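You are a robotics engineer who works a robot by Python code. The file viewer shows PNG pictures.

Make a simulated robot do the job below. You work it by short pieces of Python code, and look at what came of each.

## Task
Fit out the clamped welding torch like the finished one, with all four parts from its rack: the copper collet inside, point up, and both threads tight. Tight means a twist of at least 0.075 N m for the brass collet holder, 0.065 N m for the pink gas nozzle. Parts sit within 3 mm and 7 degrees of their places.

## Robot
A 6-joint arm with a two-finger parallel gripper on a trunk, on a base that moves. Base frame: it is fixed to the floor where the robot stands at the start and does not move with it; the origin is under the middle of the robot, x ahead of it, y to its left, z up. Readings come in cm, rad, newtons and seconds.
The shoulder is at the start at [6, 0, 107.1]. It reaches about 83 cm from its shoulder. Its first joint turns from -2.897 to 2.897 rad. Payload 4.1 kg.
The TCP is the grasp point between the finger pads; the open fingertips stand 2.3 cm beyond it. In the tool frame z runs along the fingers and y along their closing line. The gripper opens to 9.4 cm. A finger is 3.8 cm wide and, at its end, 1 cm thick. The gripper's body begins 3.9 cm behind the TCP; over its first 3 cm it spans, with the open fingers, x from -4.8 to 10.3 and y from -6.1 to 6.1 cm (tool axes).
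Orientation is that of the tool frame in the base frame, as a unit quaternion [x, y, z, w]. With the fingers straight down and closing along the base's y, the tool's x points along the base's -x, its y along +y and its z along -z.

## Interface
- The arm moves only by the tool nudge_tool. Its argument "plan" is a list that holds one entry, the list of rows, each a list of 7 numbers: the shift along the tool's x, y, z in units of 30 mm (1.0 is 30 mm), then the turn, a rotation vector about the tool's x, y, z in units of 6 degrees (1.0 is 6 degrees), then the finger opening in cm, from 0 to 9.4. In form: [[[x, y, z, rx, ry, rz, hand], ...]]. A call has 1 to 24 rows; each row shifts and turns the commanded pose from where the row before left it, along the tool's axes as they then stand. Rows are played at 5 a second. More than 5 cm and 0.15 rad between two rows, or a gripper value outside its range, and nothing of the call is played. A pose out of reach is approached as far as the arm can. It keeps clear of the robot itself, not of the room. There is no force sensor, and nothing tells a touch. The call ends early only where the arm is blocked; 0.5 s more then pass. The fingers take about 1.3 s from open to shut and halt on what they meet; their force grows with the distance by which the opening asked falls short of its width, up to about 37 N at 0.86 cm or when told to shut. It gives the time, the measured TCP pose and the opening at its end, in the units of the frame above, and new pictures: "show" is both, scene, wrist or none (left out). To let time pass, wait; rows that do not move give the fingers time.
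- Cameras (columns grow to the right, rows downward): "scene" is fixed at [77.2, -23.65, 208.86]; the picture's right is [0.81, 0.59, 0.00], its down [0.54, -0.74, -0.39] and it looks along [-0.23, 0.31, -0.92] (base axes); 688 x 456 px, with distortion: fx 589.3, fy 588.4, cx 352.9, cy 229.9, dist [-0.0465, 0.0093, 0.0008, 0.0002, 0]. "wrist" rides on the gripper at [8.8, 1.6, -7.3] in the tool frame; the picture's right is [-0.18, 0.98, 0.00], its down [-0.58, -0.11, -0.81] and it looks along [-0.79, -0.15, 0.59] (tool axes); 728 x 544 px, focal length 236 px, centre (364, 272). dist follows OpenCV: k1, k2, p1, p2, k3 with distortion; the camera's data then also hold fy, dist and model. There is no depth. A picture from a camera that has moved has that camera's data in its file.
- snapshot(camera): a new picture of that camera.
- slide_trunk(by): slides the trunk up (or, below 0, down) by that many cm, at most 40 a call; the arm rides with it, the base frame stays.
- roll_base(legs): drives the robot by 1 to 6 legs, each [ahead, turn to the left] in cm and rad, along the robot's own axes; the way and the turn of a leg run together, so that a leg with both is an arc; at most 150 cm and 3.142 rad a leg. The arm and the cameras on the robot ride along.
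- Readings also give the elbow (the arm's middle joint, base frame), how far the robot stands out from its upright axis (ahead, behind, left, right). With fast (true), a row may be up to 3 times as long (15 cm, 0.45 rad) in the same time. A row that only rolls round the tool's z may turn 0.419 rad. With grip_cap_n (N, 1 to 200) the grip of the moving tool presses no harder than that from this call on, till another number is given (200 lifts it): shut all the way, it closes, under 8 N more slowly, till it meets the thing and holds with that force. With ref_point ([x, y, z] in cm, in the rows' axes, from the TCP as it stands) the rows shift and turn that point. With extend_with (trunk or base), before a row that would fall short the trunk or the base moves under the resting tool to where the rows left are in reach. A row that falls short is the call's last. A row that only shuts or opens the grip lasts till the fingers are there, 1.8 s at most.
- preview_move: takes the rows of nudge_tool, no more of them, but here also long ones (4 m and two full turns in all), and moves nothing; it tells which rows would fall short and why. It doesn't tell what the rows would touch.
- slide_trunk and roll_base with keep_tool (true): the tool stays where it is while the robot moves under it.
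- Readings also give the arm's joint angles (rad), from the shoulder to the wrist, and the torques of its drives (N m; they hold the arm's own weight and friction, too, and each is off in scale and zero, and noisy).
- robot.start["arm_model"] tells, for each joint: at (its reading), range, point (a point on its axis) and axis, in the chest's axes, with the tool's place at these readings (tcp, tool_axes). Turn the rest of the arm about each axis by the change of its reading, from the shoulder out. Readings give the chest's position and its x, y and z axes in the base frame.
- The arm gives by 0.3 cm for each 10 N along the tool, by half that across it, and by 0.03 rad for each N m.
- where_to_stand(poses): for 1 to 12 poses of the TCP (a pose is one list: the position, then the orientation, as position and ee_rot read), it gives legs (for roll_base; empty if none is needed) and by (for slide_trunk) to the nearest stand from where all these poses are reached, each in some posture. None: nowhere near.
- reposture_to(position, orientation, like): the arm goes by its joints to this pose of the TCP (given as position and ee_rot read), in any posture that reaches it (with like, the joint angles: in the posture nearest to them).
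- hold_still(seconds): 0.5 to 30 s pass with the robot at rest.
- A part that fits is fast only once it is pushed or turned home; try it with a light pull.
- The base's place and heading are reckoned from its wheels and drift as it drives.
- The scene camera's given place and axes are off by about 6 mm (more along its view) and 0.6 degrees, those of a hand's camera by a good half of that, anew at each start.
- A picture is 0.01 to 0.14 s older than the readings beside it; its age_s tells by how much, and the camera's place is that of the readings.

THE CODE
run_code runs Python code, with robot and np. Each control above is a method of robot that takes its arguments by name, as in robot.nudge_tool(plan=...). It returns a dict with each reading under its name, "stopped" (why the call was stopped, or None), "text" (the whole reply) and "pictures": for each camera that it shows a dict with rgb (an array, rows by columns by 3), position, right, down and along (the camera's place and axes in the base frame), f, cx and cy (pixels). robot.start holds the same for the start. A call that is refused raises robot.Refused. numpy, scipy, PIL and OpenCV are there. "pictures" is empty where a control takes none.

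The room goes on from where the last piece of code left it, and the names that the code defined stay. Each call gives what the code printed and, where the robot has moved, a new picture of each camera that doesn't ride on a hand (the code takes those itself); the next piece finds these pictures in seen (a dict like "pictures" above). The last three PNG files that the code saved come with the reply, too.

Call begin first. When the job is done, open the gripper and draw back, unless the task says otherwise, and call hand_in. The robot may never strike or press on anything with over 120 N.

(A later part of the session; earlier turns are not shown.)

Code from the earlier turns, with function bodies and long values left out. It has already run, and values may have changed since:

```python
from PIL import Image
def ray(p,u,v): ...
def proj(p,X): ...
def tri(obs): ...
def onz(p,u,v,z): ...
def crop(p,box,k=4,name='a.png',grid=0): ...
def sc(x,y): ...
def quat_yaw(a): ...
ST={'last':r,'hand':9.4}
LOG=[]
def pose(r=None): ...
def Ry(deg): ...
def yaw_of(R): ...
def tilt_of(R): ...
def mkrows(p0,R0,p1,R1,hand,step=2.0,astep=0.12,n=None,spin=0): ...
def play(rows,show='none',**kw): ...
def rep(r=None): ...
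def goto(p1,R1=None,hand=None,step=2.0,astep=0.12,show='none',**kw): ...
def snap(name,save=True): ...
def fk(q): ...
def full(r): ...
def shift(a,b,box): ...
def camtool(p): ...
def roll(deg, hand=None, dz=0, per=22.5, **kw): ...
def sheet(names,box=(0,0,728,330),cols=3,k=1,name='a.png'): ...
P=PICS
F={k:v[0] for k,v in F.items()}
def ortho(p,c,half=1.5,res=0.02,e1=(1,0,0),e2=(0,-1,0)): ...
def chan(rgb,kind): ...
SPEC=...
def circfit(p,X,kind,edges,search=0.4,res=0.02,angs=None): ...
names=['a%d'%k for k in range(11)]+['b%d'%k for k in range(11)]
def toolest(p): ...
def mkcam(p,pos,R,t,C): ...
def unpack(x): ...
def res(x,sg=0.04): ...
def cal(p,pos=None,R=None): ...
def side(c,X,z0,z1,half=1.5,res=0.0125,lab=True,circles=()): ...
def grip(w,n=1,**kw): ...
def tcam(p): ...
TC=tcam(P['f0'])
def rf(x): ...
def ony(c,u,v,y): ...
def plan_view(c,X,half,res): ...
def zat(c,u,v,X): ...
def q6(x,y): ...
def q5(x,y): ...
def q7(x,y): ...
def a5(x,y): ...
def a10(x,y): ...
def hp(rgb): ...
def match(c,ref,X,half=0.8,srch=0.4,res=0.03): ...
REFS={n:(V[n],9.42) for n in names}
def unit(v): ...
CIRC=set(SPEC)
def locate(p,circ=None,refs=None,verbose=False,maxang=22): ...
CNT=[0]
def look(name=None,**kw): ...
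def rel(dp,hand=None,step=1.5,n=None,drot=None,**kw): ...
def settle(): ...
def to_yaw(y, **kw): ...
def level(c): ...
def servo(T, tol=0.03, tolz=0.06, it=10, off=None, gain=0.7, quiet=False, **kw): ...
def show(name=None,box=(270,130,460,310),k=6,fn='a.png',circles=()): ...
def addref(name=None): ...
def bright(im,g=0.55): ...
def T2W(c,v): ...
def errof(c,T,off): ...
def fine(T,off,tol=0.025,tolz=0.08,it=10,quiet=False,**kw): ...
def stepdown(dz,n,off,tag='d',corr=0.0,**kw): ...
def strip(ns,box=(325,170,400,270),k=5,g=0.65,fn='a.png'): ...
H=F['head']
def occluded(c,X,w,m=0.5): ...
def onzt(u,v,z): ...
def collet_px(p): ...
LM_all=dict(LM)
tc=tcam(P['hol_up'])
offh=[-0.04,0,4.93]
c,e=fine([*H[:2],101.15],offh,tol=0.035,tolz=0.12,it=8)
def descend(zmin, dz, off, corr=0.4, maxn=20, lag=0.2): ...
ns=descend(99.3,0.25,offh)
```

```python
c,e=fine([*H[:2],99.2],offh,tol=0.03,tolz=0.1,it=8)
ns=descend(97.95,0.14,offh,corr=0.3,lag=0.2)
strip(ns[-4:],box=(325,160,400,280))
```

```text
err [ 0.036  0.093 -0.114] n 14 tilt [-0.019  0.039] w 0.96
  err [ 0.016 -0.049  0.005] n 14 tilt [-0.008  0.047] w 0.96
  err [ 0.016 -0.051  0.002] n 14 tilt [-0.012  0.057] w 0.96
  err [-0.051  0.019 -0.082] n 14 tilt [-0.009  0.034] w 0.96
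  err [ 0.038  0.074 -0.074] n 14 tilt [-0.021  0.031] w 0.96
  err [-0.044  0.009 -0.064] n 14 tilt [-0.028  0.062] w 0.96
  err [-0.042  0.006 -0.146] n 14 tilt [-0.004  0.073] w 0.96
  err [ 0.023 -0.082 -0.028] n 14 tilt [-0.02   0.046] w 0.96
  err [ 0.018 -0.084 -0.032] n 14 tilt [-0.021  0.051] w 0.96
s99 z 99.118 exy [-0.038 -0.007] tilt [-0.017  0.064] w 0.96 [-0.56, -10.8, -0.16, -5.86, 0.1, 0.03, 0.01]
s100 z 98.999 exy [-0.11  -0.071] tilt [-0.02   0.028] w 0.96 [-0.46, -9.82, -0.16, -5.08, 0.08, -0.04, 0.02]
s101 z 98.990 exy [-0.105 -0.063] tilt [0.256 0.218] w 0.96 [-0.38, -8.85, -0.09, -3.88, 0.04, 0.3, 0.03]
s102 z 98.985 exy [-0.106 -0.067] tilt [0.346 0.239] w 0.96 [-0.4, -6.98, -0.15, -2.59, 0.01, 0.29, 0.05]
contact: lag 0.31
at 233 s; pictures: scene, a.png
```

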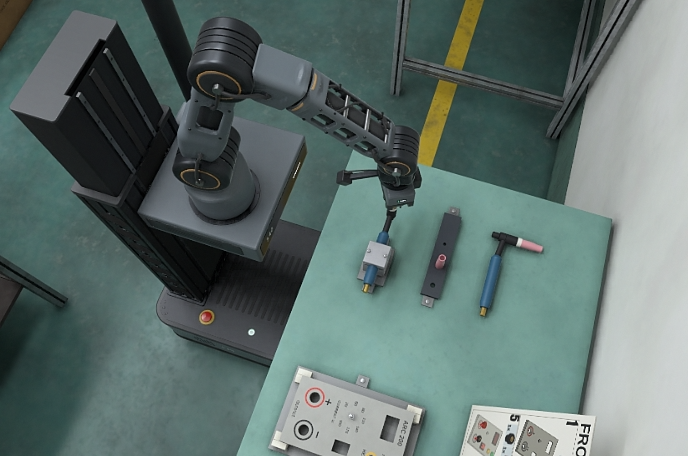

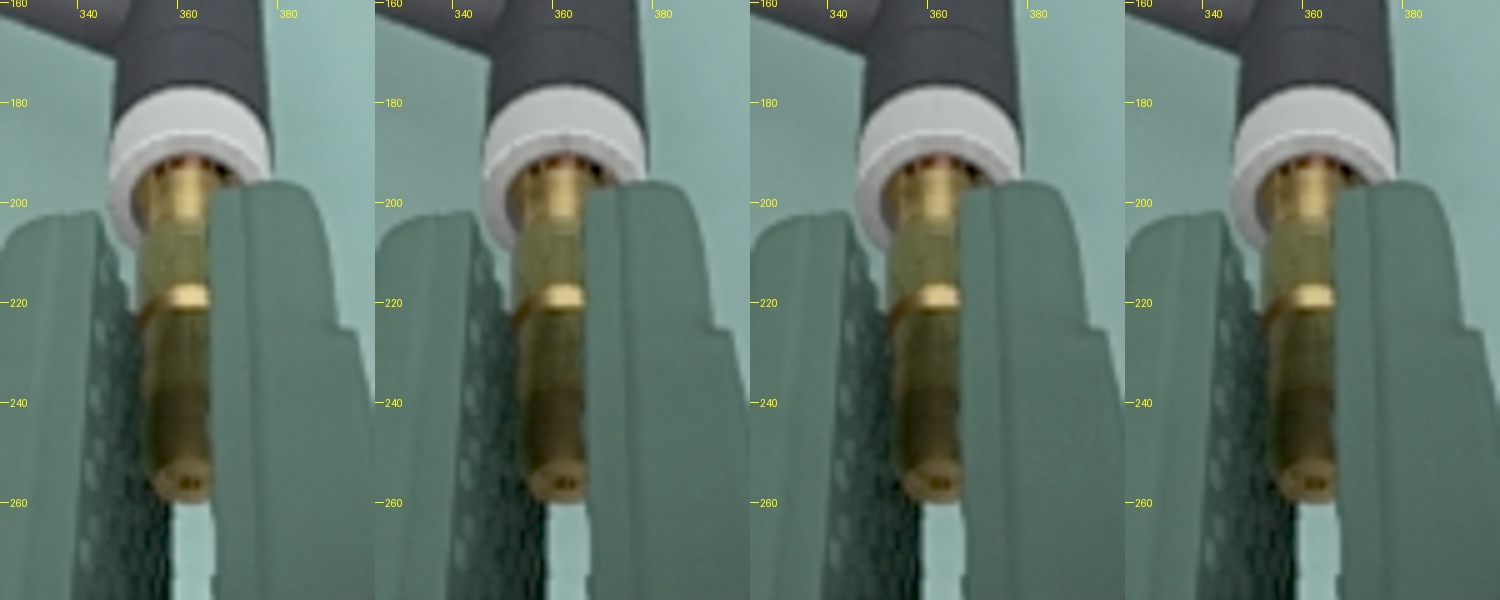

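```python
rel([0.0,0.0,0.36]);settle();c=look();print(errof(c,[*H[:2],99.05],offh),tilt_of(c['R']),ST['last']['joint torques'])
c,e=fine([*H[:2],99.05],offh,tol=0.035,tolz=0.08,it=8)
ns=descend(97.95,0.08,offh,corr=0.3,lag=0.17,maxn=16)
strip(ns[-4:],box=(325,160,400,280))
```

```text
[ 0.026  0.008 -0.01 ] [-0.012  0.022] [-0.44, -10.41, -0.14, -5.78, 0.11, 0.0, 0.04]
  err [ 0.022  0.006 -0.003] n 14 tilt [-0.012  0.017] w 0.96
s105 z 98.947 exy [0.03  0.005] tilt [0.011 0.071] w 0.96 [-0.49, -10.78, -0.46, -5.74, 0.07, 0.01, 0.06]
s106 z 98.836 exy [-0.019  0.04 ] tilt [-0.015  0.102] w 0.96 [-0.06, -10.36, -0.3, -5.43, -0.09, 0.06, 0.04]
s107 z 98.747 exy [-0.029  0.046] tilt [-0.1    0.249] w 0.96 [0.51, -10.1, -0.22, -5.43, -0.31, 0.01, 0.01]
s108 z 98.617 exy [-0.025  0.037] tilt [0.004 0.086] w 0.96 [-0.23, -10.97, -0.35, -5.79, -0.05, 0.01, 0.04]
s109 z 98.607 exy [0.023 0.045] tilt [0.055 0.138] w 0.96 [-0.61, -10.12, -0.26, -5.8, -0.04, 0.22, 0.05]
s110 z 98.479 exy [0.034 0.045] tilt [0.026 0.095] w 0.96 [-0.32, -10.8, -0.03, -5.7, 0.02, 0.06, 0.04]
s111 z 98.360 exy [0.024 0.032] tilt [0.007 0.075] w 0.96 [-0.36, -10.58, -0.08, -5.7, 0.01, 0.1, 0.03]
s112 z 98.352 exy [ 0.041 -0.025] tilt [0.1   0.002] w 0.96 [-1.0, -10.62, -0.19, -5.24, 0.26, 0.25, 0.06]
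s113 z 98.221 exy [0.007 0.002] tilt [0.075 0.013] w 0.92 [-0.65, -9.91, -0.17, -5.03, 0.3, 0.31, 0.06]
s114 z 98.219 exy [0.005 0.001] tilt [0.039 0.015] w 0.92 [-0.62, -9.51, -0.08, -4.67, 0.19, 0.02, 0.03]
s115 z 98.218 exy [0.004 0.001] tilt [0.085 0.004] w 0.92 [-1.64, -8.7, -0.28, -3.98, 0.45, 0.03, 0.1]
s116 z 98.218 exy [0.005 0.   ] tilt [ 0.087 -0.001] w 0.92 [-1.59, -8.78, -0.27, -4.26, 0.52, 0.07, 0.01]
s117 z 98.217 exy [ 0.004 -0.001] tilt [0.056 0.041] w 0.92 [-0.79, -8.31, 0.06, -3.64, 0.18, -0.08, 0.04]
contact: lag 0.20
at 247 s; pictures: scene, a.png
```

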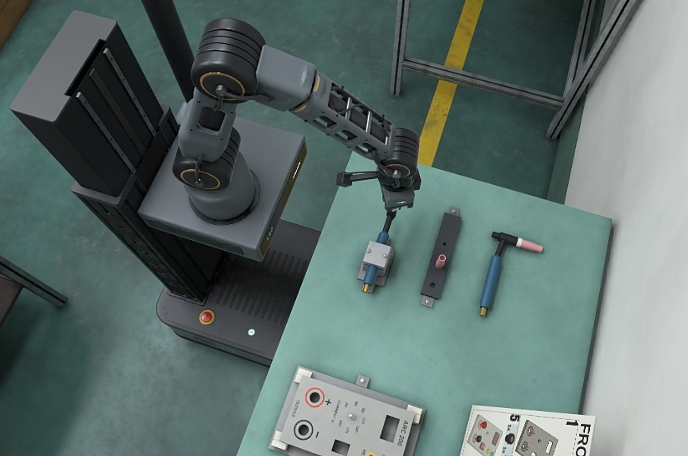

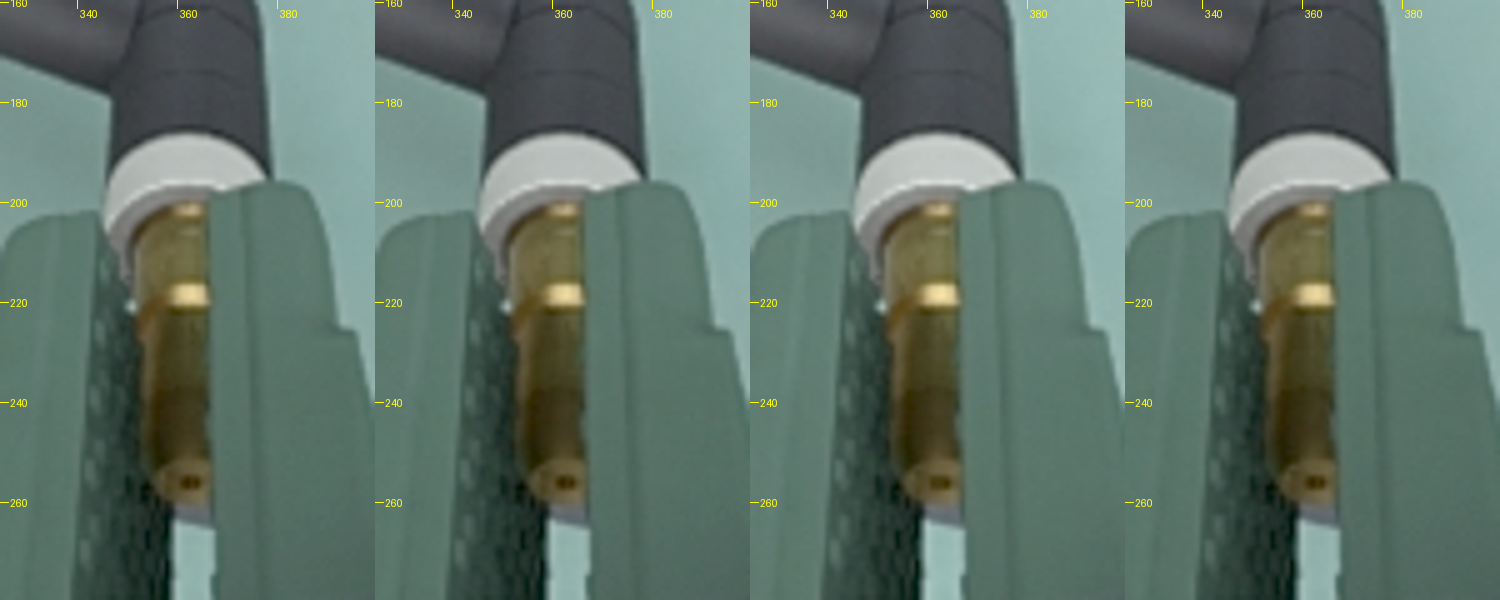

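```python
def tq(n=6):
    T=[]
    for i in range(n): settle();T.append(ST['last']['joint torques'])
    return np.mean(T,0)
def turn(deg,n,off,dz=0.0,nt=3,stop=None):
    ns=[]
    for i in range(n):
        if ST['last']['joint angles'][6]+np.deg2rad(deg)>2.96: print('j7 limit');break
        roll(deg,dz=dz,per=10,ref_point=[off[0],off[1],0]);T=tq(nt);c=look();ns.append(ST['pn']);e=errof(c,[*H[:2],0],off)
        print(ST['pn'],'yaw %.1f j7 %.3f z %.3f'%(yaw_of(c['R']),ST['last']['joint angles'][6],c['tcp'][2]),'sd %.3f'%c['sd'][2],'exy',e[:2],'w',ST['last']['width'],'tq',T)
        if stop and abs(T[6]-TQ0)>stop: print('torque rise');break
    return ns
TQ0=np.mean([l['joint torques'][6] for l in LOG[:60]]);print('zero',TQ0,np.std([l['joint torques'][6] for l in LOG[:60]]))
print(tq(6))
ns=turn(30,6,offh,stop=0.07)
strip(ns[-4:],box=(325,160,400,280))
```

```text
zero 0.03799999999999999 0.030539591789456956
[-0.682 -7.973 -0.18  -3.75   0.155 -0.082  0.038]
s118 yaw 198.2 j7 0.183 z 98.181 sd 0.018 exy [-0.014 -0.012] w 0.92 tq [-0.82  -8.223 -0.293 -4.723  0.167 -0.587  0.033]
s119 yaw 168.4 j7 0.709 z 98.203 sd 0.029 exy [ 0.    -0.009] w 0.92 tq [-1.613 -8.793 -0.267 -4.253  0.527  0.05   0.037]
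s120 yaw 138.2 j7 1.234 z 98.167 sd 0.018 exy [0.001 0.004] w 0.92 tq [-1.62  -8.897 -0.197 -4.213  0.503  0.053  0.027]
s121 yaw 108.3 j7 1.752 z 98.100 sd 0.055 exy [-0.082  0.046] w 0.92 tq [-0.427 -8.89  -0.253 -4.397  0.133 -0.053  0.033]
s122 yaw 78.2 j7 2.279 z 98.148 sd 0.024 exy [-0.007  0.015] w 0.92 tq [-0.69  -8.78  -0.11  -3.497  0.12   0.427  0.04 ]
s123 yaw 48.2 j7 2.805 z 98.155 sd 0.026 exy [0.024 0.022] w 0.92 tq [-0.783 -8.983 -0.237 -4.44   0.183 -0.087  0.033]
at 264 s; pictures: scene, a.png
```

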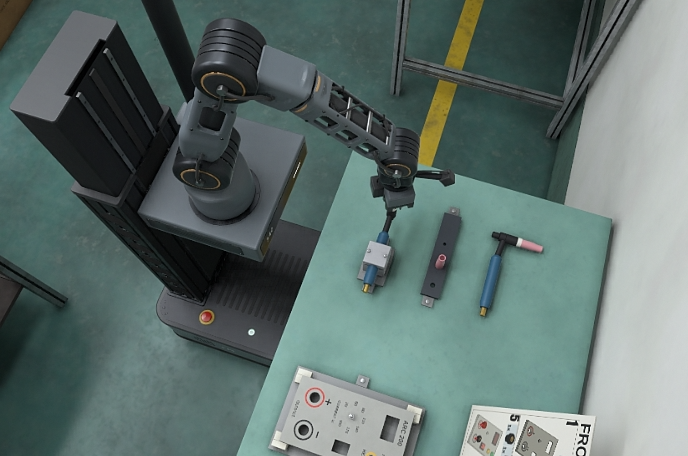

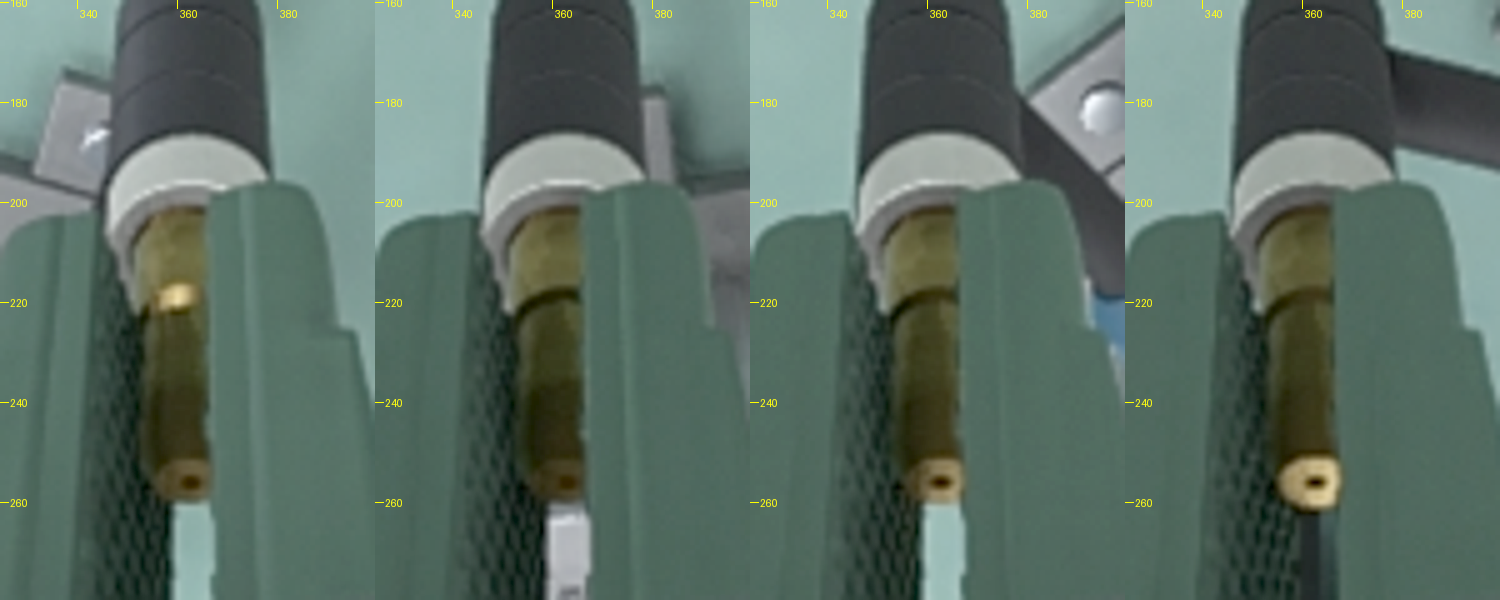

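```python
def regrip(zg,cap,wopen,yaw=348,press=0.12,zoff=1.2):
    rel([0,0,press]);grip(wopen);
    j=ST['last']['joint angles'][6];_,R=pose();d=(yaw-yaw_of(R))%360
    roll(-d)
    c,e=fine([*H[:2],zg],[0,0,zoff],tol=0.035,tolz=0.08,it=6,quiet=True);print('centred',e,'n',c['n'],c['sd'],'tilt',tilt_of(c['R']))
    grip(0,grip_cap_n=cap);T=tq(3);c=look();off=c['R'].T@(np.array([*H[:2],c['tcp'][2]-zoff])-c['tcp'])
    print('gripped: off',off,'z %.3f'%c['tcp'][2],'w',ST['last']['width'],'tq',T,'j7',ST['last']['joint angles'][6])
    return off
off=regrip(98.15,15,2.6)
bright(show(box=(310,150,420,290),k=7,fn=None),0.7).save('a.png')
```

```text
centred [-0.011  0.022  0.064] n 9 [0.014 0.016 0.013] tilt [0.017 0.086]
gripped: off [-0.005 -0.001  1.2  ] z 98.071 w 0.92 tq [ -0.43  -10.403  -0.113  -5.553   0.027   0.013   0.033] j7 -2.431
at 272 s; pictures: scene, a.png
```

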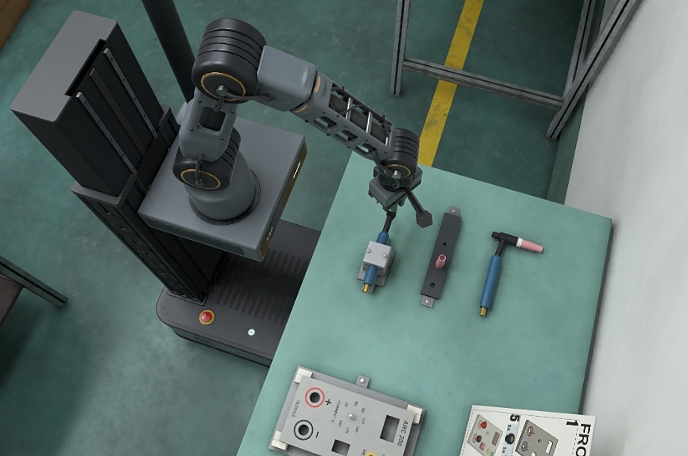

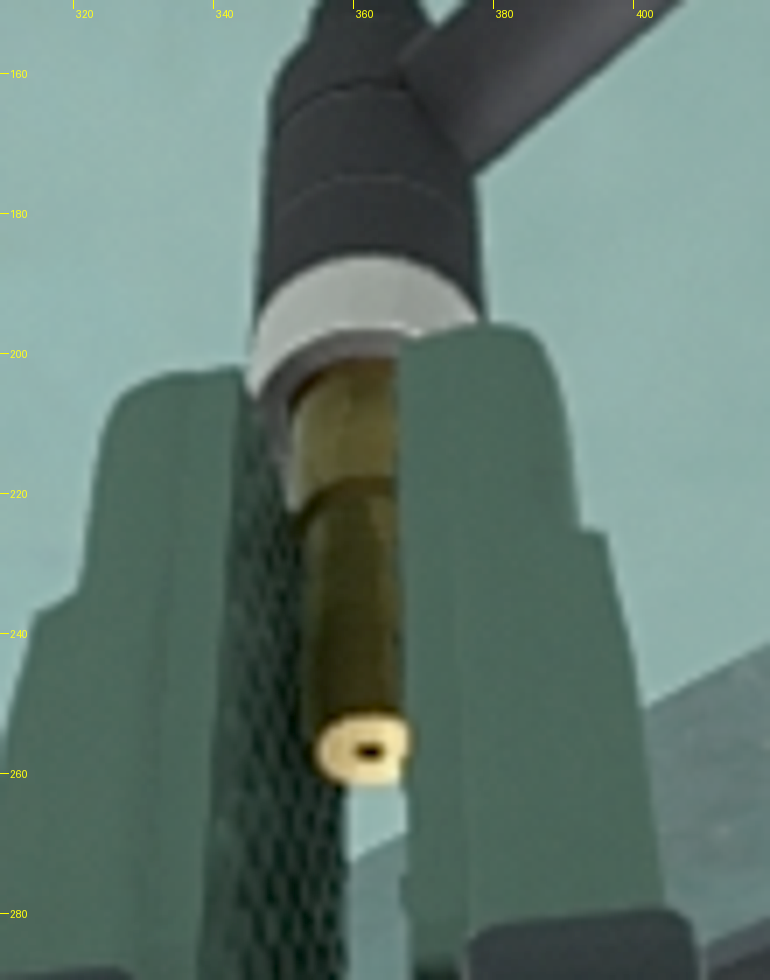

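```python
rel([0,0,-0.05])
ns=turn(30,10,[0,0,1.2],dz=0.01,stop=0.06)
strip(ns[-4:],box=(325,160,400,280))
```

```text
s126 yaw 318.1 j7 -1.908 z 98.007 sd 0.026 exy [-0.018 -0.074] w 0.92 tq [ -0.61  -10.793  -0.283  -6.493   0.12   -0.56    0.03 ]
s127 yaw 287.9 j7 -1.384 z 98.035 sd 0.019 exy [-0.036 -0.025] w 0.92 tq [-0.42  -9.793 -0.273 -5.123  0.073 -0.09   0.043]
s128 yaw 258.0 j7 -0.860 z 98.032 sd 0.021 exy [-0.005 -0.005] w 0.92 tq [-0.527 -9.603 -0.22  -5.037  0.06  -0.087  0.047]
s129 yaw 227.8 j7 -0.335 z 98.032 sd 0.014 exy [-0.006 -0.006] w 0.92 tq [-0.477 -9.697 -0.293 -5.073  0.117 -0.063  0.017]
s130 yaw 197.9 j7 0.187 z 97.999 sd 0.018 exy [-0.032 -0.013] w 0.92 tq [ -0.567 -10.423  -0.3    -5.407   0.097   0.05    0.007]
s131 yaw 167.7 j7 0.710 z 98.039 sd 0.029 exy [-0.009 -0.002] w 0.92 tq [  0.757 -10.503  -0.133  -5.713  -0.327  -0.067   0.05 ]
s132 yaw 138.1 j7 1.230 z 97.976 sd 0.017 exy [ 0.004 -0.001] w 0.92 tq [ -0.76  -10.497  -0.167  -5.58    0.14   -0.01    0.003]
s133 yaw 107.7 j7 1.756 z 97.985 sd 0.051 exy [-0.01   0.014] w 0.92 tq [  0.287 -10.727  -0.25   -6.74   -0.18   -0.617   0.03 ]
s134 yaw 77.7 j7 2.279 z 97.938 sd 0.032 exy [-0.038  0.032] w 0.92 tq [ -0.727 -10.733  -0.247  -6.56    0.223  -0.53    0.047]
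s135 yaw 47.6 j7 2.805 z 97.971 sd 0.025 exy [0.024 0.017] w 0.92 tq [ -0.627 -10.807  -0.08   -6.557   0.127  -0.53    0.047]
at 297 s; pictures: scene, a.png
```

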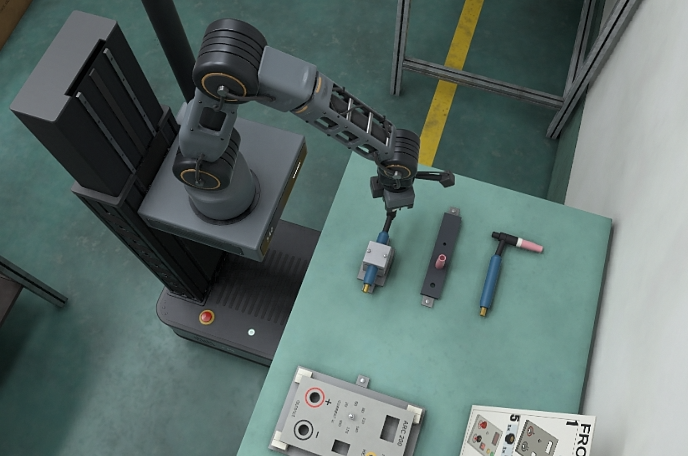

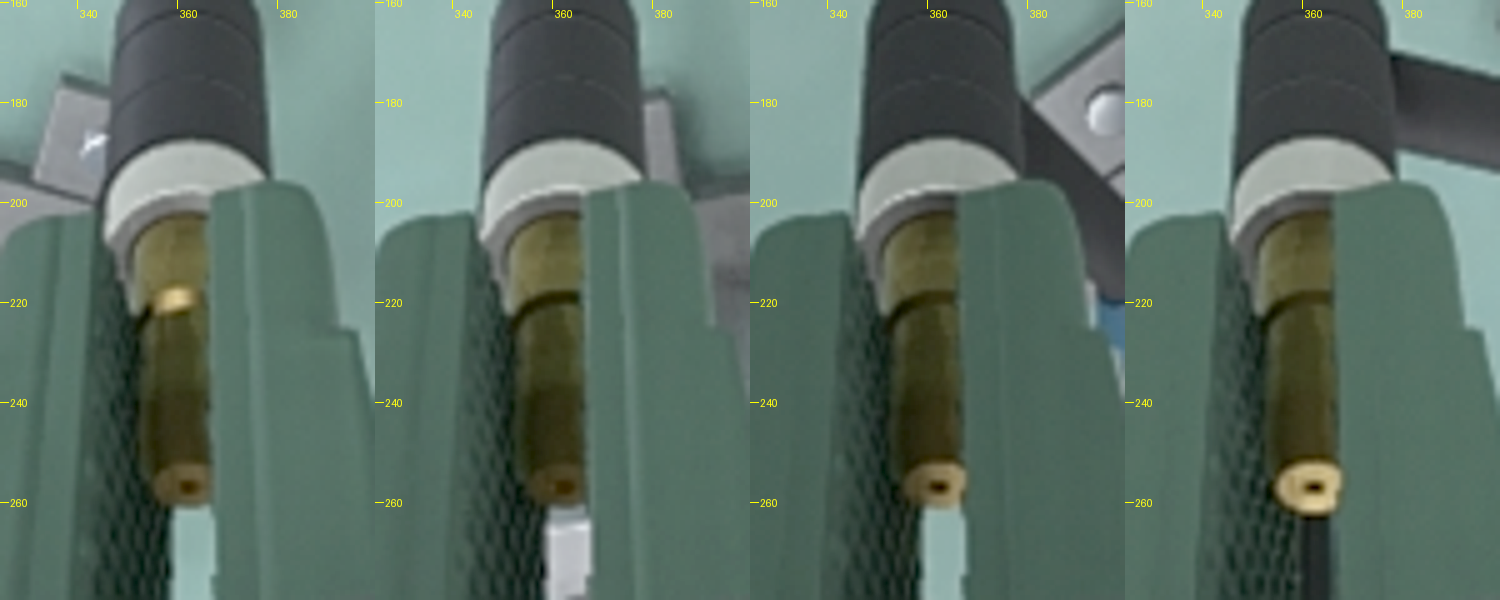

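```python
def topz(c,f,z0):
    Xc,uv,s=circfit(c,[*H[:2],z0],*SPEC[f],search=0.35);return zat(c,uv[0],uv[1],H),s
off=regrip(98.0,15,2.6,press=0.0)
print('holder top',topz(P['s%d'%(CNT[0]-1)]['loc'],'hol',97.7))
rel([0,0,-0.05])
ns=turn(20,15,[0,0,1.2],dz=0.007,stop=0.055)
strip(ns[-4:],box=(325,160,400,280))
```

```text
centred [-0.132  0.06   0.   ] n 9 [0.018 0.017 0.017] tilt [0.054 0.111]
gripped: off [-0.116 -0.007  1.199] z 97.969 w 0.93 tq [ -0.183 -10.49   -0.177  -5.547   0.      0.003   0.047] j7 -2.433
holder top (array([52.001, 24.094, 97.765]), np.float64(8.805488586425781))
s144 yaw 328.1 j7 -2.080 z 98.007 sd 0.024 exy [-0.096  0.089] w 0.93 tq [ -0.557 -10.443  -0.277  -5.437   0.073   0.03    0.   ]
s145 yaw 307.9 j7 -1.731 z 98.349 sd 0.042 exy [0.087 0.381] w 0.93 tq [ -0.323 -11.133  -0.21   -4.807   0.02    0.647   0.033]
s146 yaw 288.2 j7 -1.382 z 97.938 sd 0.018 exy [-0.079  0.104] w 0.93 tq [ -0.557 -12.59   -0.16   -7.903   0.1    -0.493   0.043]
s147 yaw 268.0 j7 -1.031 z 97.951 sd 0.025 exy [-0.017  0.112] w 0.93 tq [ -0.523 -12.02   -0.2    -7.683   0.063  -0.71    0.027]
s148 yaw 247.8 j7 -0.681 z 97.961 sd 0.023 exy [0.048 0.117] w 0.93 tq [  0.403 -12.703  -0.21   -7.967  -0.25   -0.647   0.047]
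s149 yaw 228.0 j7 -0.337 z 97.962 sd 0.014 exy [0.072 0.09 ] w 0.93 tq [ -0.747 -12.953  -0.123  -8.603   0.17   -1.083   0.033]
s150 yaw 208.0 j7 0.010 z 97.947 sd 0.020 exy [0.095 0.034] w 0.93 tq [ -0.397 -12.863  -0.297  -8.67    0.097  -1.04    0.05 ]
s151 yaw 188.0 j7 0.360 z 97.905 sd 0.024 exy [0.092 0.015] w 0.93 tq [  0.57  -11.81   -0.277  -7.403  -0.297  -0.673   0.033]
s152 yaw 168.0 j7 0.710 z 97.994 sd 0.029 exy [ 0.099 -0.062] w 0.93 tq [  0.303 -12.047  -0.253  -8.59   -0.213  -1.197   0.03 ]
s153 yaw 148.0 j7 1.056 z 97.929 sd 0.023 exy [ 0.091 -0.042] w 0.93 tq [  1.407 -12.667  -0.157  -7.89   -0.637  -0.61    0.033]
s154 yaw 128.0 j7 1.407 z 97.955 sd 0.025 exy [ 0.065 -0.067] w 0.93 tq [  0.657 -11.847  -0.207  -6.783  -0.283  -0.2     0.043]
s155 yaw 107.9 j7 1.759 z 97.915 sd 0.054 exy [-0.035 -0.06 ] w 0.93 tq [  0.57  -12.743  -0.153  -7.357  -0.313  -0.147   0.027]
s156 yaw 87.9 j7 2.112 z 97.914 sd 0.030 exy [-0.024 -0.063] w 0.93 tq [  1.51  -12.057  -0.203  -7.053  -0.693  -0.297   0.047]
s157 yaw 67.8 j7 2.456 z 97.908 sd 0.020 exy [-0.054 -0.066] w 0.93 tq [  1.513 -12.05   -0.157  -7.033  -0.63   -0.327   0.   ]
s158 yaw 47.8 j7 2.806 z 97.909 sd 0.023 exy [-0.027 -0.036] w 0.93 tq [  0.7   -12.9    -0.317  -7.367  -0.297  -0.22    0.047]
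at 345 s; pictures: scene, a.png
```

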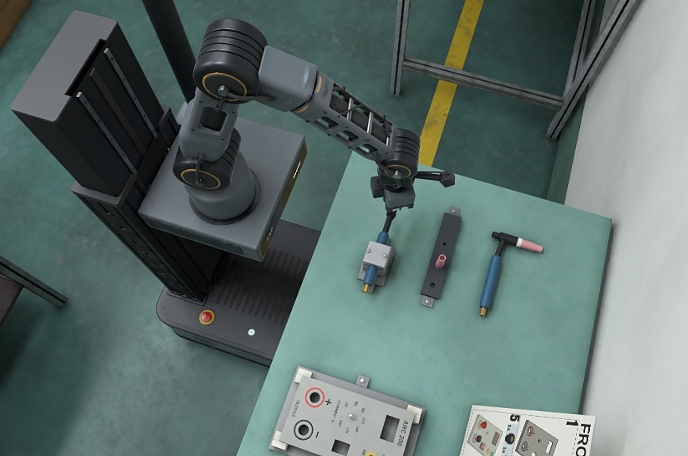

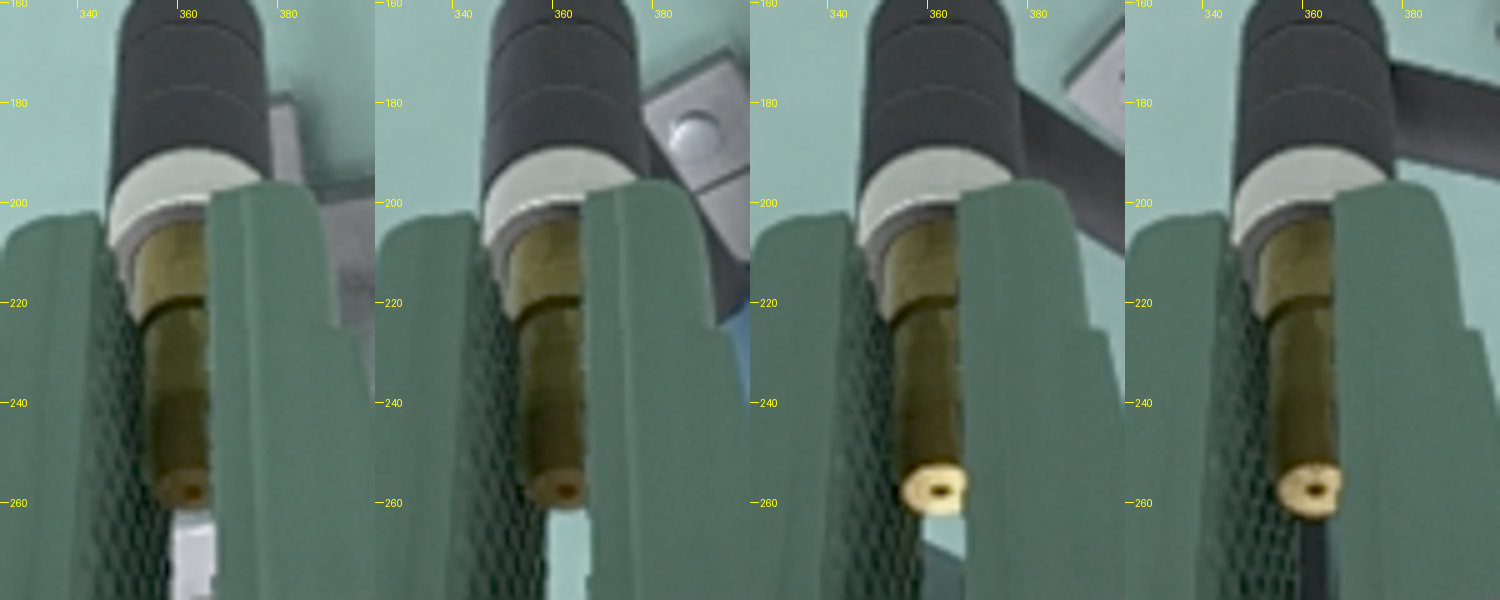

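```python
print([(l['joint angles'][6],l['joint torques'][6]) for l in LOG[-16:]])
grip(2.6);settle();c=look();print('top at yaw48',topz(c,'hol',97.7),c['n'],c['sd'])
for y in [138,228,348]:
    _,R=pose();roll(-((y-yaw_of(R))%360));settle();c=look();print('top at yaw',y,topz(c,'hol',97.7),c['n'],c['sd'],c['tcp'])
# earlier values, from pictures with open fingers
for n in ['s124','s125']+['s%d'%k for k in range(136,144)]:
    print(n,P[n]['width'],'%.0f'%yaw_of(P[n]['R']),topz(P[n]['loc'],'hol',97.8))
Image.fromarray(np.hstack([side(P['s%d'%k]['loc'],H,92.8,98.6,res=0.008) for k in range(CNT[0]-3,CNT[0]+1)])).save('a.png')
```

```text
[(-2.433, 0.04), (-2.079, 0.06), (-1.733, 0.05), (-1.382, 0.04), (-1.033, 0.06), (-0.682, 0.06), (-0.339, 0.06), (0.009, 0.07), (0.36, 0.03), (0.712, 0.01), (1.054, 0.05), (1.405, 0.05), (1.758, 0.06), (2.112, 0.01), (2.454, 0.04), (2.806, 0.05)]
top at yaw48 (array([52.007, 24.091, 97.719]), np.float64(8.402162551879883)) 9 [0.018 0.022 0.023]
top at yaw 138 (array([52.006, 24.1  , 97.681]), np.float64(3.8110060691833496)) 8 [0.018 0.023 0.02 ] [52.041 24.136 97.904]
top at yaw 228 (array([51.999, 24.101, 97.699]), np.float64(6.4417033195495605)) 15 [0.011 0.01  0.013] [52.016 24.147 98.019]
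top at yaw 348 (array([52.002, 24.096, 97.682]), np.float64(9.042659759521484)) 9 [0.014 0.017 0.015] [52.044 24.112 97.959]
s124 2.62 348 (array([52.002, 24.097, 97.852]), np.float64(9.412577629089355))
s125 0.92 348 (array([52.007, 24.109, 97.85 ]), np.float64(8.378313064575195))
s136 2.64 348 (array([52.002, 24.098, 97.766]), np.float64(8.755474090576172))
s137 2.64 348 (array([52.   , 24.092, 97.761]), np.float64(8.969632148742676))
s138 2.64 348 (array([52.001, 24.096, 97.767]), np.float64(9.028589248657227))
s139 2.64 348 (array([52.003, 24.099, 97.768]), np.float64(8.997779846191406))
s140 2.64 348 (array([52.   , 24.093, 97.768]), np.float64(8.812032699584961))
s141 2.64 348 (array([52.   , 24.092, 97.768]), np.float64(8.984762191772461))
s142 2.64 348 (array([52.001, 24.094, 97.767]), np.float64(8.7862548828125))
s143 0.93 348 (array([52.003, 24.099, 97.769]), np.float64(7.909885406494141))
at 353 s; pictures: scene, a.png
```

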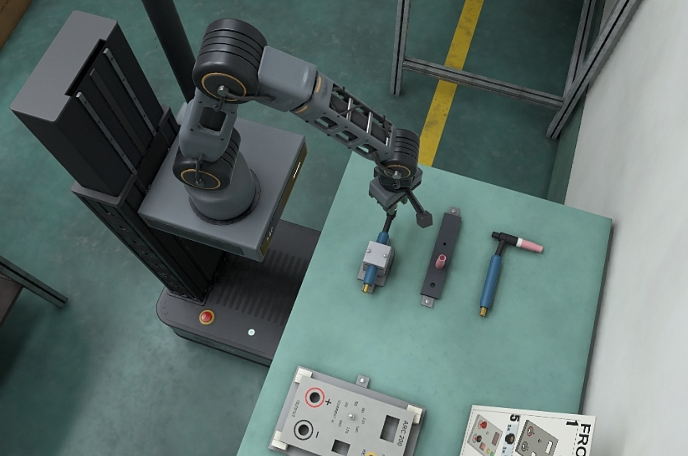

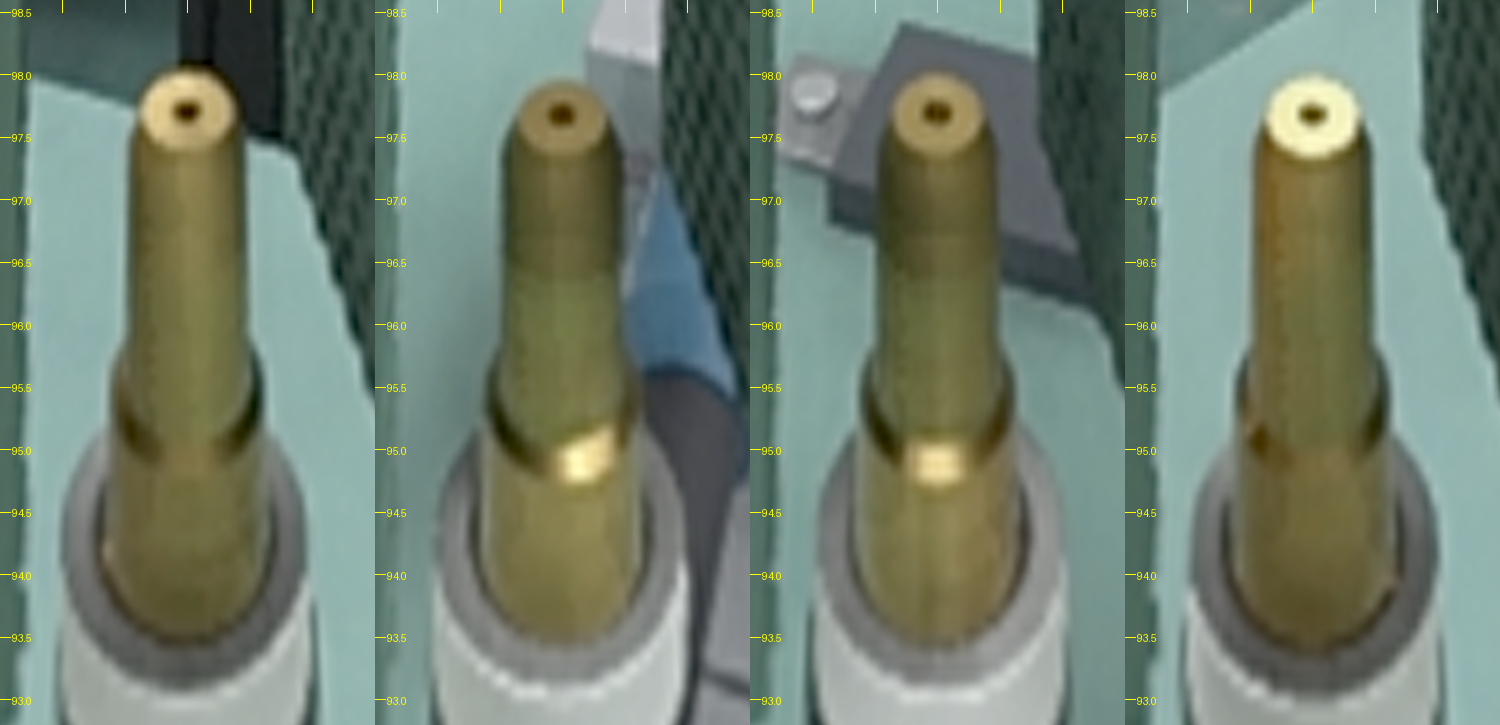

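```python
def centre_grip(zg,cap,zoff=1.2,it=12,tol=0.04):
    c,e=fine([*H[:2],zg],[0,0,zoff],tol=tol,tolz=0.09,it=it,quiet=True);print('centred',e,'n',c['n'],'tilt',tilt_of(c['R']))
    grip(0,grip_cap_n=cap);T=tq(3);c=look();off=c['R'].T@(np.array([*H[:2],c['tcp'][2]-zoff])-c['tcp'])
    print('gripped: off',off,'z %.3f'%c['tcp'][2],'w',ST['last']['width'],'tq',T,'j7',ST['last']['joint angles'][6])
    return off
def turnq(deg,n,off,dz=0.0,nt=6,stop=None):
    for i in range(n):
        if ST['last']['joint angles'][6]+np.deg2rad(deg)>2.96: print('j7 limit');break
        r=roll(deg,dz=dz,per=5,ref_point=[off[0],0,0]);t0=r['joint torques'][6];L=[]
        for k in range(nt): settle();L.append(ST['last']['joint torques'][6])
        print('j7 %.3f'%ST['last']['joint angles'][6],'end %.2f'%t0,L,'mean-zero %.3f'%(np.mean(L)-TQ0),'w',ST['last']['width'],ST['last']['joint torques'][:6])
        if stop and abs(np.mean(L)-TQ0)>stop: print('torque rise');return True
    return False
off=centre_grip(97.98,15)
turnq(10,16,off,dz=0.003,stop=0.05)
```

```text
centred [0.027 0.025 0.024] n 9 tilt [-0.331 -0.258]
gripped: off [-0.018  0.004  1.2  ] z 97.935 w 0.92 tq [ -0.46  -10.59   -0.147  -5.427   0.017   0.053   0.023] j7 -2.431
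j7 -2.265 end 0.07 [0.03, 0.0, 0.03, 0.04, 0.02, 0.03] mean-zero -0.013 w 0.92 [-0.25, -10.04, -0.26, -3.73, -0.01, 1.04]
j7 -2.087 end 0.13 [0.05, 0.04, 0.02, 0.04, 0.01, 0.01] mean-zero -0.010 w 0.92 [0.46, -11.18, -0.11, -5.27, -0.29, 0.62]
j7 -1.904 end 0.05 [0.03, 0.03, 0.0, 0.02, 0.03, 0.02] mean-zero -0.016 w 0.92 [-0.32, -11.11, -0.15, -4.87, 0.02, 0.76]
j7 -1.728 end 0.05 [0.04, 0.03, 0.05, 0.02, 0.05, 0.03] mean-zero -0.001 w 0.92 [-0.19, -11.17, -0.19, -4.88, 0.02, 0.73]
j7 -1.553 end 0.06 [0.06, 0.04, 0.04, 0.02, 0.04, 0.04] mean-zero 0.002 w 0.91 [-0.48, -10.98, -0.18, -4.81, 0.03, 0.71]
j7 -1.375 end 0.05 [0.01, 0.01, 0.03, -0.02, 0.03, 0.03] mean-zero -0.023 w 0.92 [-0.24, -10.24, -0.23, -4.15, -0.04, 0.69]
j7 -1.210 end 0.10 [0.05, 0.02, 0.02, 0.03, 0.03, 0.03] mean-zero -0.008 w 0.92 [0.57, -11.05, -0.22, -4.88, -0.37, 0.76]
j7 -1.033 end 0.08 [0.01, 0.03, -0.02, 0.04, 0.03, 0.02] mean-zero -0.020 w 0.91 [0.59, -10.96, -0.2, -4.82, -0.3, 0.74]
j7 -0.857 end 0.07 [0.03, 0.05, 0.02, 0.03, 0.03, 0.03] mean-zero -0.006 w 0.92 [-0.28, -10.98, -0.12, -4.74, 0.04, 0.75]
j7 -0.686 end 0.07 [0.02, 0.01, 0.0, 0.0, 0.02, 0.03] mean-zero -0.025 w 0.92 [-0.36, -10.95, -0.11, -4.7, -0.01, 0.78]
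j7 -0.513 end 0.06 [0.04, 0.04, 0.04, 0.04, 0.03, -0.01] mean-zero -0.008 w 0.92 [0.79, -11.06, -0.33, -4.83, -0.32, 0.71]
j7 -0.337 end 0.07 [0.01, 0.03, 0.0, 0.04, 0.03, 0.03] mean-zero -0.015 w 0.94 [-0.24, -10.97, -0.32, -4.7, 0.02, 0.77]
j7 -0.166 end 0.05 [0.02, 0.02, 0.02, 0.03, 0.04, 0.03] mean-zero -0.011 w 0.91 [-0.33, -10.57, -0.2, -3.99, -0.04, 1.23]
j7 0.009 end 0.08 [0.07, 0.03, 0.07, 0.07, 0.05, 0.04] mean-zero 0.017 w 0.93 [0.82, -10.71, -0.16, -4.05, -0.41, 1.2]
j7 0.182 end 0.07 [0.02, 0.04, 0.03, 0.03, 0.06, 0.03] mean-zero -0.003 w 0.95 [0.67, -11.04, -0.16, -4.73, -0.32, 0.75]
j7 0.363 end 0.09 [0.08, 0.0, 0.05, 0.03, 0.02, 0.02] mean-zero -0.005 w 0.95 [0.01, -10.73, -0.22, -3.95, -0.04, 1.29]
at 419 s; pictures: scene
```

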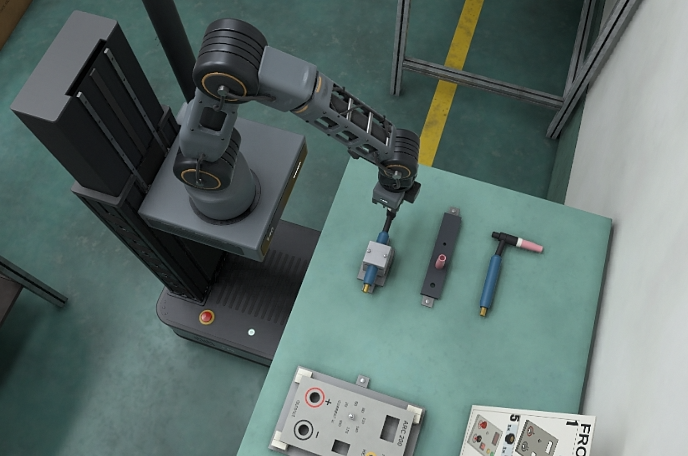

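```python
def release_measure(f,z0,wopen):
    grip(wopen);_,R=pose();roll(-((348-yaw_of(R))%360));out=[]
    for k in range(2):
        settle();c=look();X,s=topz(c,f,z0);out.append(X[2])
    print('top',np.round(out,3),X,'score %.1f'%s,'n',c['n'],c['tcp']);return np.mean(out)
release_measure('hol',97.68,2.6)
```

```text
top [97.658 97.652] [52.011 24.12  97.652] score 9.1 n 9 [51.86  24.062 97.922]
at 423 s; pictures: scene
```

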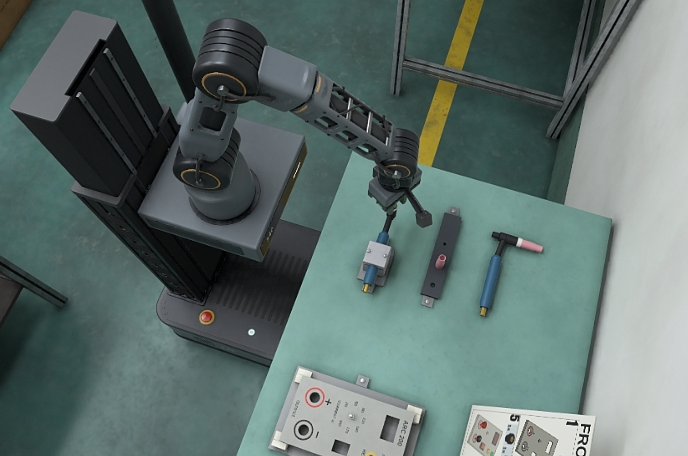

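```python
def centre(zg,zoff=1.2,tol=0.045,it=14,f=None,z0=None):
    out=[]
    for i in range(it+1):
        settle();c=look();e=errof(c,[*H[:2],zg],[0,0,zoff]);lv=level(c)
        if f: X,s=topz(c,f,z0);out.append(X[2]);print('  e',e,'tilt',tilt_of(c['R']),'top',X,'%.1f'%s)
        if (np.hypot(*e[:2])<tol and abs(e[2])<0.1 and np.linalg.norm(lv)<0.003) or i==it: break
        rel(e*0.5,drot=lv*0.7 if np.linalg.norm(lv)>0.002 else None)
    return c,e,out
c,e,out=centre(97.95,f='hol',z0=97.66)
```

```text
e [0.149 0.041 0.027] tilt [-0.429 -0.388] top [52.012 24.121 97.65 ] 9.1
  e [0.097 0.008 0.052] tilt [0.011 0.015] top [52.    24.092 97.636] 9.4
  e [ 0.035 -0.054 -0.026] tilt [0.052 0.017] top [51.998 24.087 97.631] 8.9
  e [-0.018  0.018 -0.018] tilt [0.082 0.003] top [51.998 24.087 97.636] 9.1
at 427 s; pictures: scene
```

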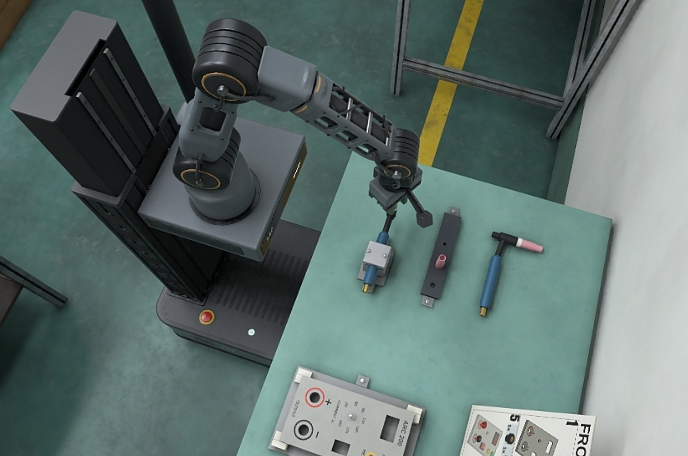

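```python
def grip_here(cap,zoff=1.2):
    grip(0,grip_cap_n=cap);T=tq(3);c=look();off=c['R'].T@(np.array([*H[:2],c['tcp'][2]-zoff])-c['tcp'])
    print('gripped: off',off,'z %.3f'%c['tcp'][2],'w',ST['last']['width'],'tq',T,'j7',ST['last']['joint angles'][6]);return off
TQ0=0.03
off=grip_here(15)
turnq(10,30,off,dz=0.003,nt=3,stop=0.045)
```

```text
gripped: off [ 0.059 -0.003  1.2  ] z 97.948 w 0.91 tq [  0.59  -10.587  -0.327  -5.58   -0.357  -0.11    0.037] j7 -2.438
j7 -2.260 end 0.03 [0.02, 0.0, -0.01] mean-zero -0.027 w 0.91 [-0.41, -10.63, -0.28, -5.43, 0.04, 0.06]
j7 -2.093 end 0.07 [0.07, 0.03, 0.06] mean-zero 0.023 w 0.91 [0.75, -11.39, -0.24, -6.17, -0.36, 0.07]
j7 -1.913 end 0.05 [0.01, 0.02, 0.03] mean-zero -0.010 w 0.91 [0.65, -10.68, -0.17, -5.95, -0.33, -0.07]
j7 -1.744 end 0.07 [0.01, 0.02, 0.02] mean-zero -0.013 w 0.91 [0.73, -11.43, -0.18, -6.34, -0.33, 0.01]
j7 -1.569 end 0.08 [0.0, 0.07, 0.02] mean-zero 0.000 w 0.91 [1.36, -11.69, -0.18, -7.14, -0.61, -0.6]
j7 -1.395 end 0.04 [0.02, 0.03, 0.03] mean-zero -0.003 w 0.91 [0.47, -11.5, 0.02, -6.31, -0.31, 0.05]
j7 -1.222 end 0.05 [0.01, 0.03, 0.02] mean-zero -0.010 w 0.91 [0.4, -11.71, -0.09, -7.05, -0.26, -0.48]
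j7 -1.045 end 0.07 [0.0, 0.05, 0.05] mean-zero 0.003 w 0.91 [0.25, -11.79, -0.01, -7.03, -0.27, -0.46]
j7 -0.866 end 0.04 [0.04, 0.04, 0.03] mean-zero 0.007 w 0.91 [0.26, -11.61, -0.28, -7.19, -0.29, -0.45]
j7 -0.698 end 0.08 [0.11, -0.02, 0.01] mean-zero 0.003 w 0.91 [0.35, -11.84, -0.27, -7.82, -0.22, -0.96]
j7 -0.531 end 0.02 [0.03, 0.03, 0.04] mean-zero 0.003 w 0.91 [0.73, -11.42, -0.32, -6.02, -0.28, 0.04]
j7 -0.346 end 0.08 [0.05, 0.0, -0.01] mean-zero -0.017 w 0.91 [0.6, -11.47, -0.3, -6.21, -0.33, -0.08]
j7 -0.176 end 0.08 [-0.02, 0.01, 0.06] mean-zero -0.013 w 0.91 [1.6, -11.45, -0.03, -6.34, -0.63, -0.13]
j7 -0.003 end 0.07 [0.03, 0.01, 0.07] mean-zero 0.007 w 0.91 [0.38, -11.47, -0.3, -7.09, -0.23, -0.52]
j7 0.176 end 0.06 [0.03, 0.02, 0.02] mean-zero -0.007 w 0.9 [0.89, -11.54, -0.11, -6.22, -0.38, -0.04]
j7 0.349 end 0.06 [0.02, 0.04, 0.03] mean-zero 0.000 w 0.9 [0.88, -11.65, -0.38, -7.45, -0.28, -0.51]
j7 0.515 end 0.06 [0.03, 0.03, 0.0] mean-zero -0.010 w 0.9 [1.59, -11.44, -0.07, -6.33, -0.59, -0.1]
j7 0.698 end 0.06 [0.02, 0.01, 0.04] mean-zero -0.007 w 0.9 [0.57, -11.57, -0.05, -6.61, -0.23, -0.06]
j7 0.867 end 0.06 [0.02, 0.02, 0.03] mean-zero -0.007 w 0.91 [0.48, -11.89, -0.23, -7.31, -0.25, -0.58]
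j7 1.045 end 0.01 [0.03, 0.06, 0.06] mean-zero 0.020 w 0.91 [0.83, -10.72, -0.32, -5.76, -0.3, -0.12]
j7 1.225 end 0.02 [0.02, 0.1, 0.0] mean-zero 0.010 w 0.91 [0.9, -11.49, -0.3, -6.58, -0.32, -0.07]
j7 1.393 end 0.06 [-0.03, 0.06, 0.06] mean-zero 0.000 w 0.91 [0.74, -11.5, -0.27, -6.64, -0.27, -0.1]
j7 1.578 end 0.05 [0.09, 0.03, 0.05] mean-zero 0.027 w 0.91 [0.47, -11.61, -0.22, -6.7, -0.32, -0.08]
j7 1.747 end 0.08 [0.01, 0.0, 0.04] mean-zero -0.013 w 0.91 [-0.46, -13.67, -0.35, -8.21, 0.12, -0.2]
j7 1.922 end 0.10 [0.03, 0.03, 0.04] mean-zero 0.003 w 0.91 [-0.25, -12.41, -0.21, -6.11, 0.0, 0.49]
j7 2.093 end 0.08 [0.04, 0.03, 0.0] mean-zero -0.007 w 0.91 [0.7, -12.61, -0.1, -7.25, -0.31, -0.06]
j7 2.260 end 0.04 [0.03, 0.05, 0.03] mean-zero 0.007 w 0.91 [0.56, -12.73, -0.37, -7.29, -0.3, -0.01]
j7 2.442 end 0.03 [0.04, 0.05, 0.04] mean-zero 0.013 w 0.91 [0.56, -11.92, -0.19, -6.86, -0.33, -0.15]
j7 2.611 end 0.07 [0.04, 0.01, 0.03] mean-zero -0.003 w 0.91 [0.51, -12.77, -0.42, -7.22, -0.3, -0.07]
j7 2.793 end 0.08 [0.03, 0.03, 0.03] mean-zero 0.000 w 0.91 [0.66, -12.03, -0.35, -6.41, -0.31, -0.15]
at 497 s; pictures: scene
```

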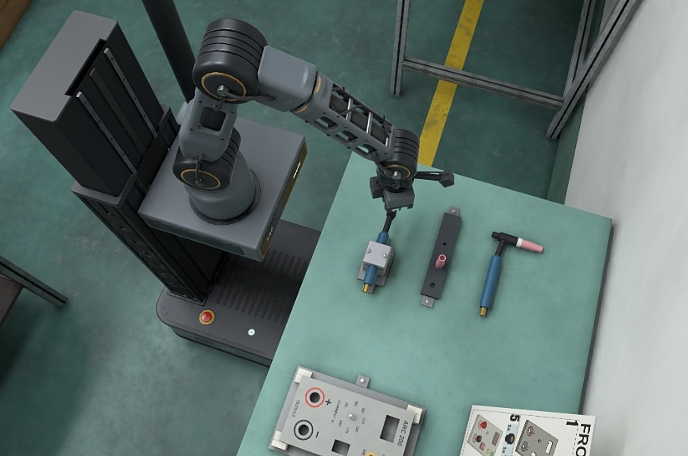

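```python
grip(2.6);_,R=pose();roll(-((348-yaw_of(R))%360))
c,e,out=centre(97.87,f='hol',z0=97.58)
Image.fromarray(side(c,H,92.8,98.6,res=0.008)).save('a.png')
```

```text
e [-0.064  0.101 -0.175] tilt [-0.126  0.099] top [52.001 24.095 97.563] 9.4
  e [-0.059  0.092 -0.065] tilt [-0.146  0.105] top [52.002 24.097 97.567] 8.9
  e [-0.042  0.086 -0.047] tilt [ 0.209 -0.276] top [51.998 24.088 97.557] 9.0
  e [ 0.013 -0.011 -0.055] tilt [ 0.139 -0.301] top [52.005 24.104 97.567] 9.0
  e [ 0.015 -0.003  0.065] tilt [-0.137  0.101] top [52.002 24.098 97.553] 9.2
at 506 s; pictures: scene, a.png
```

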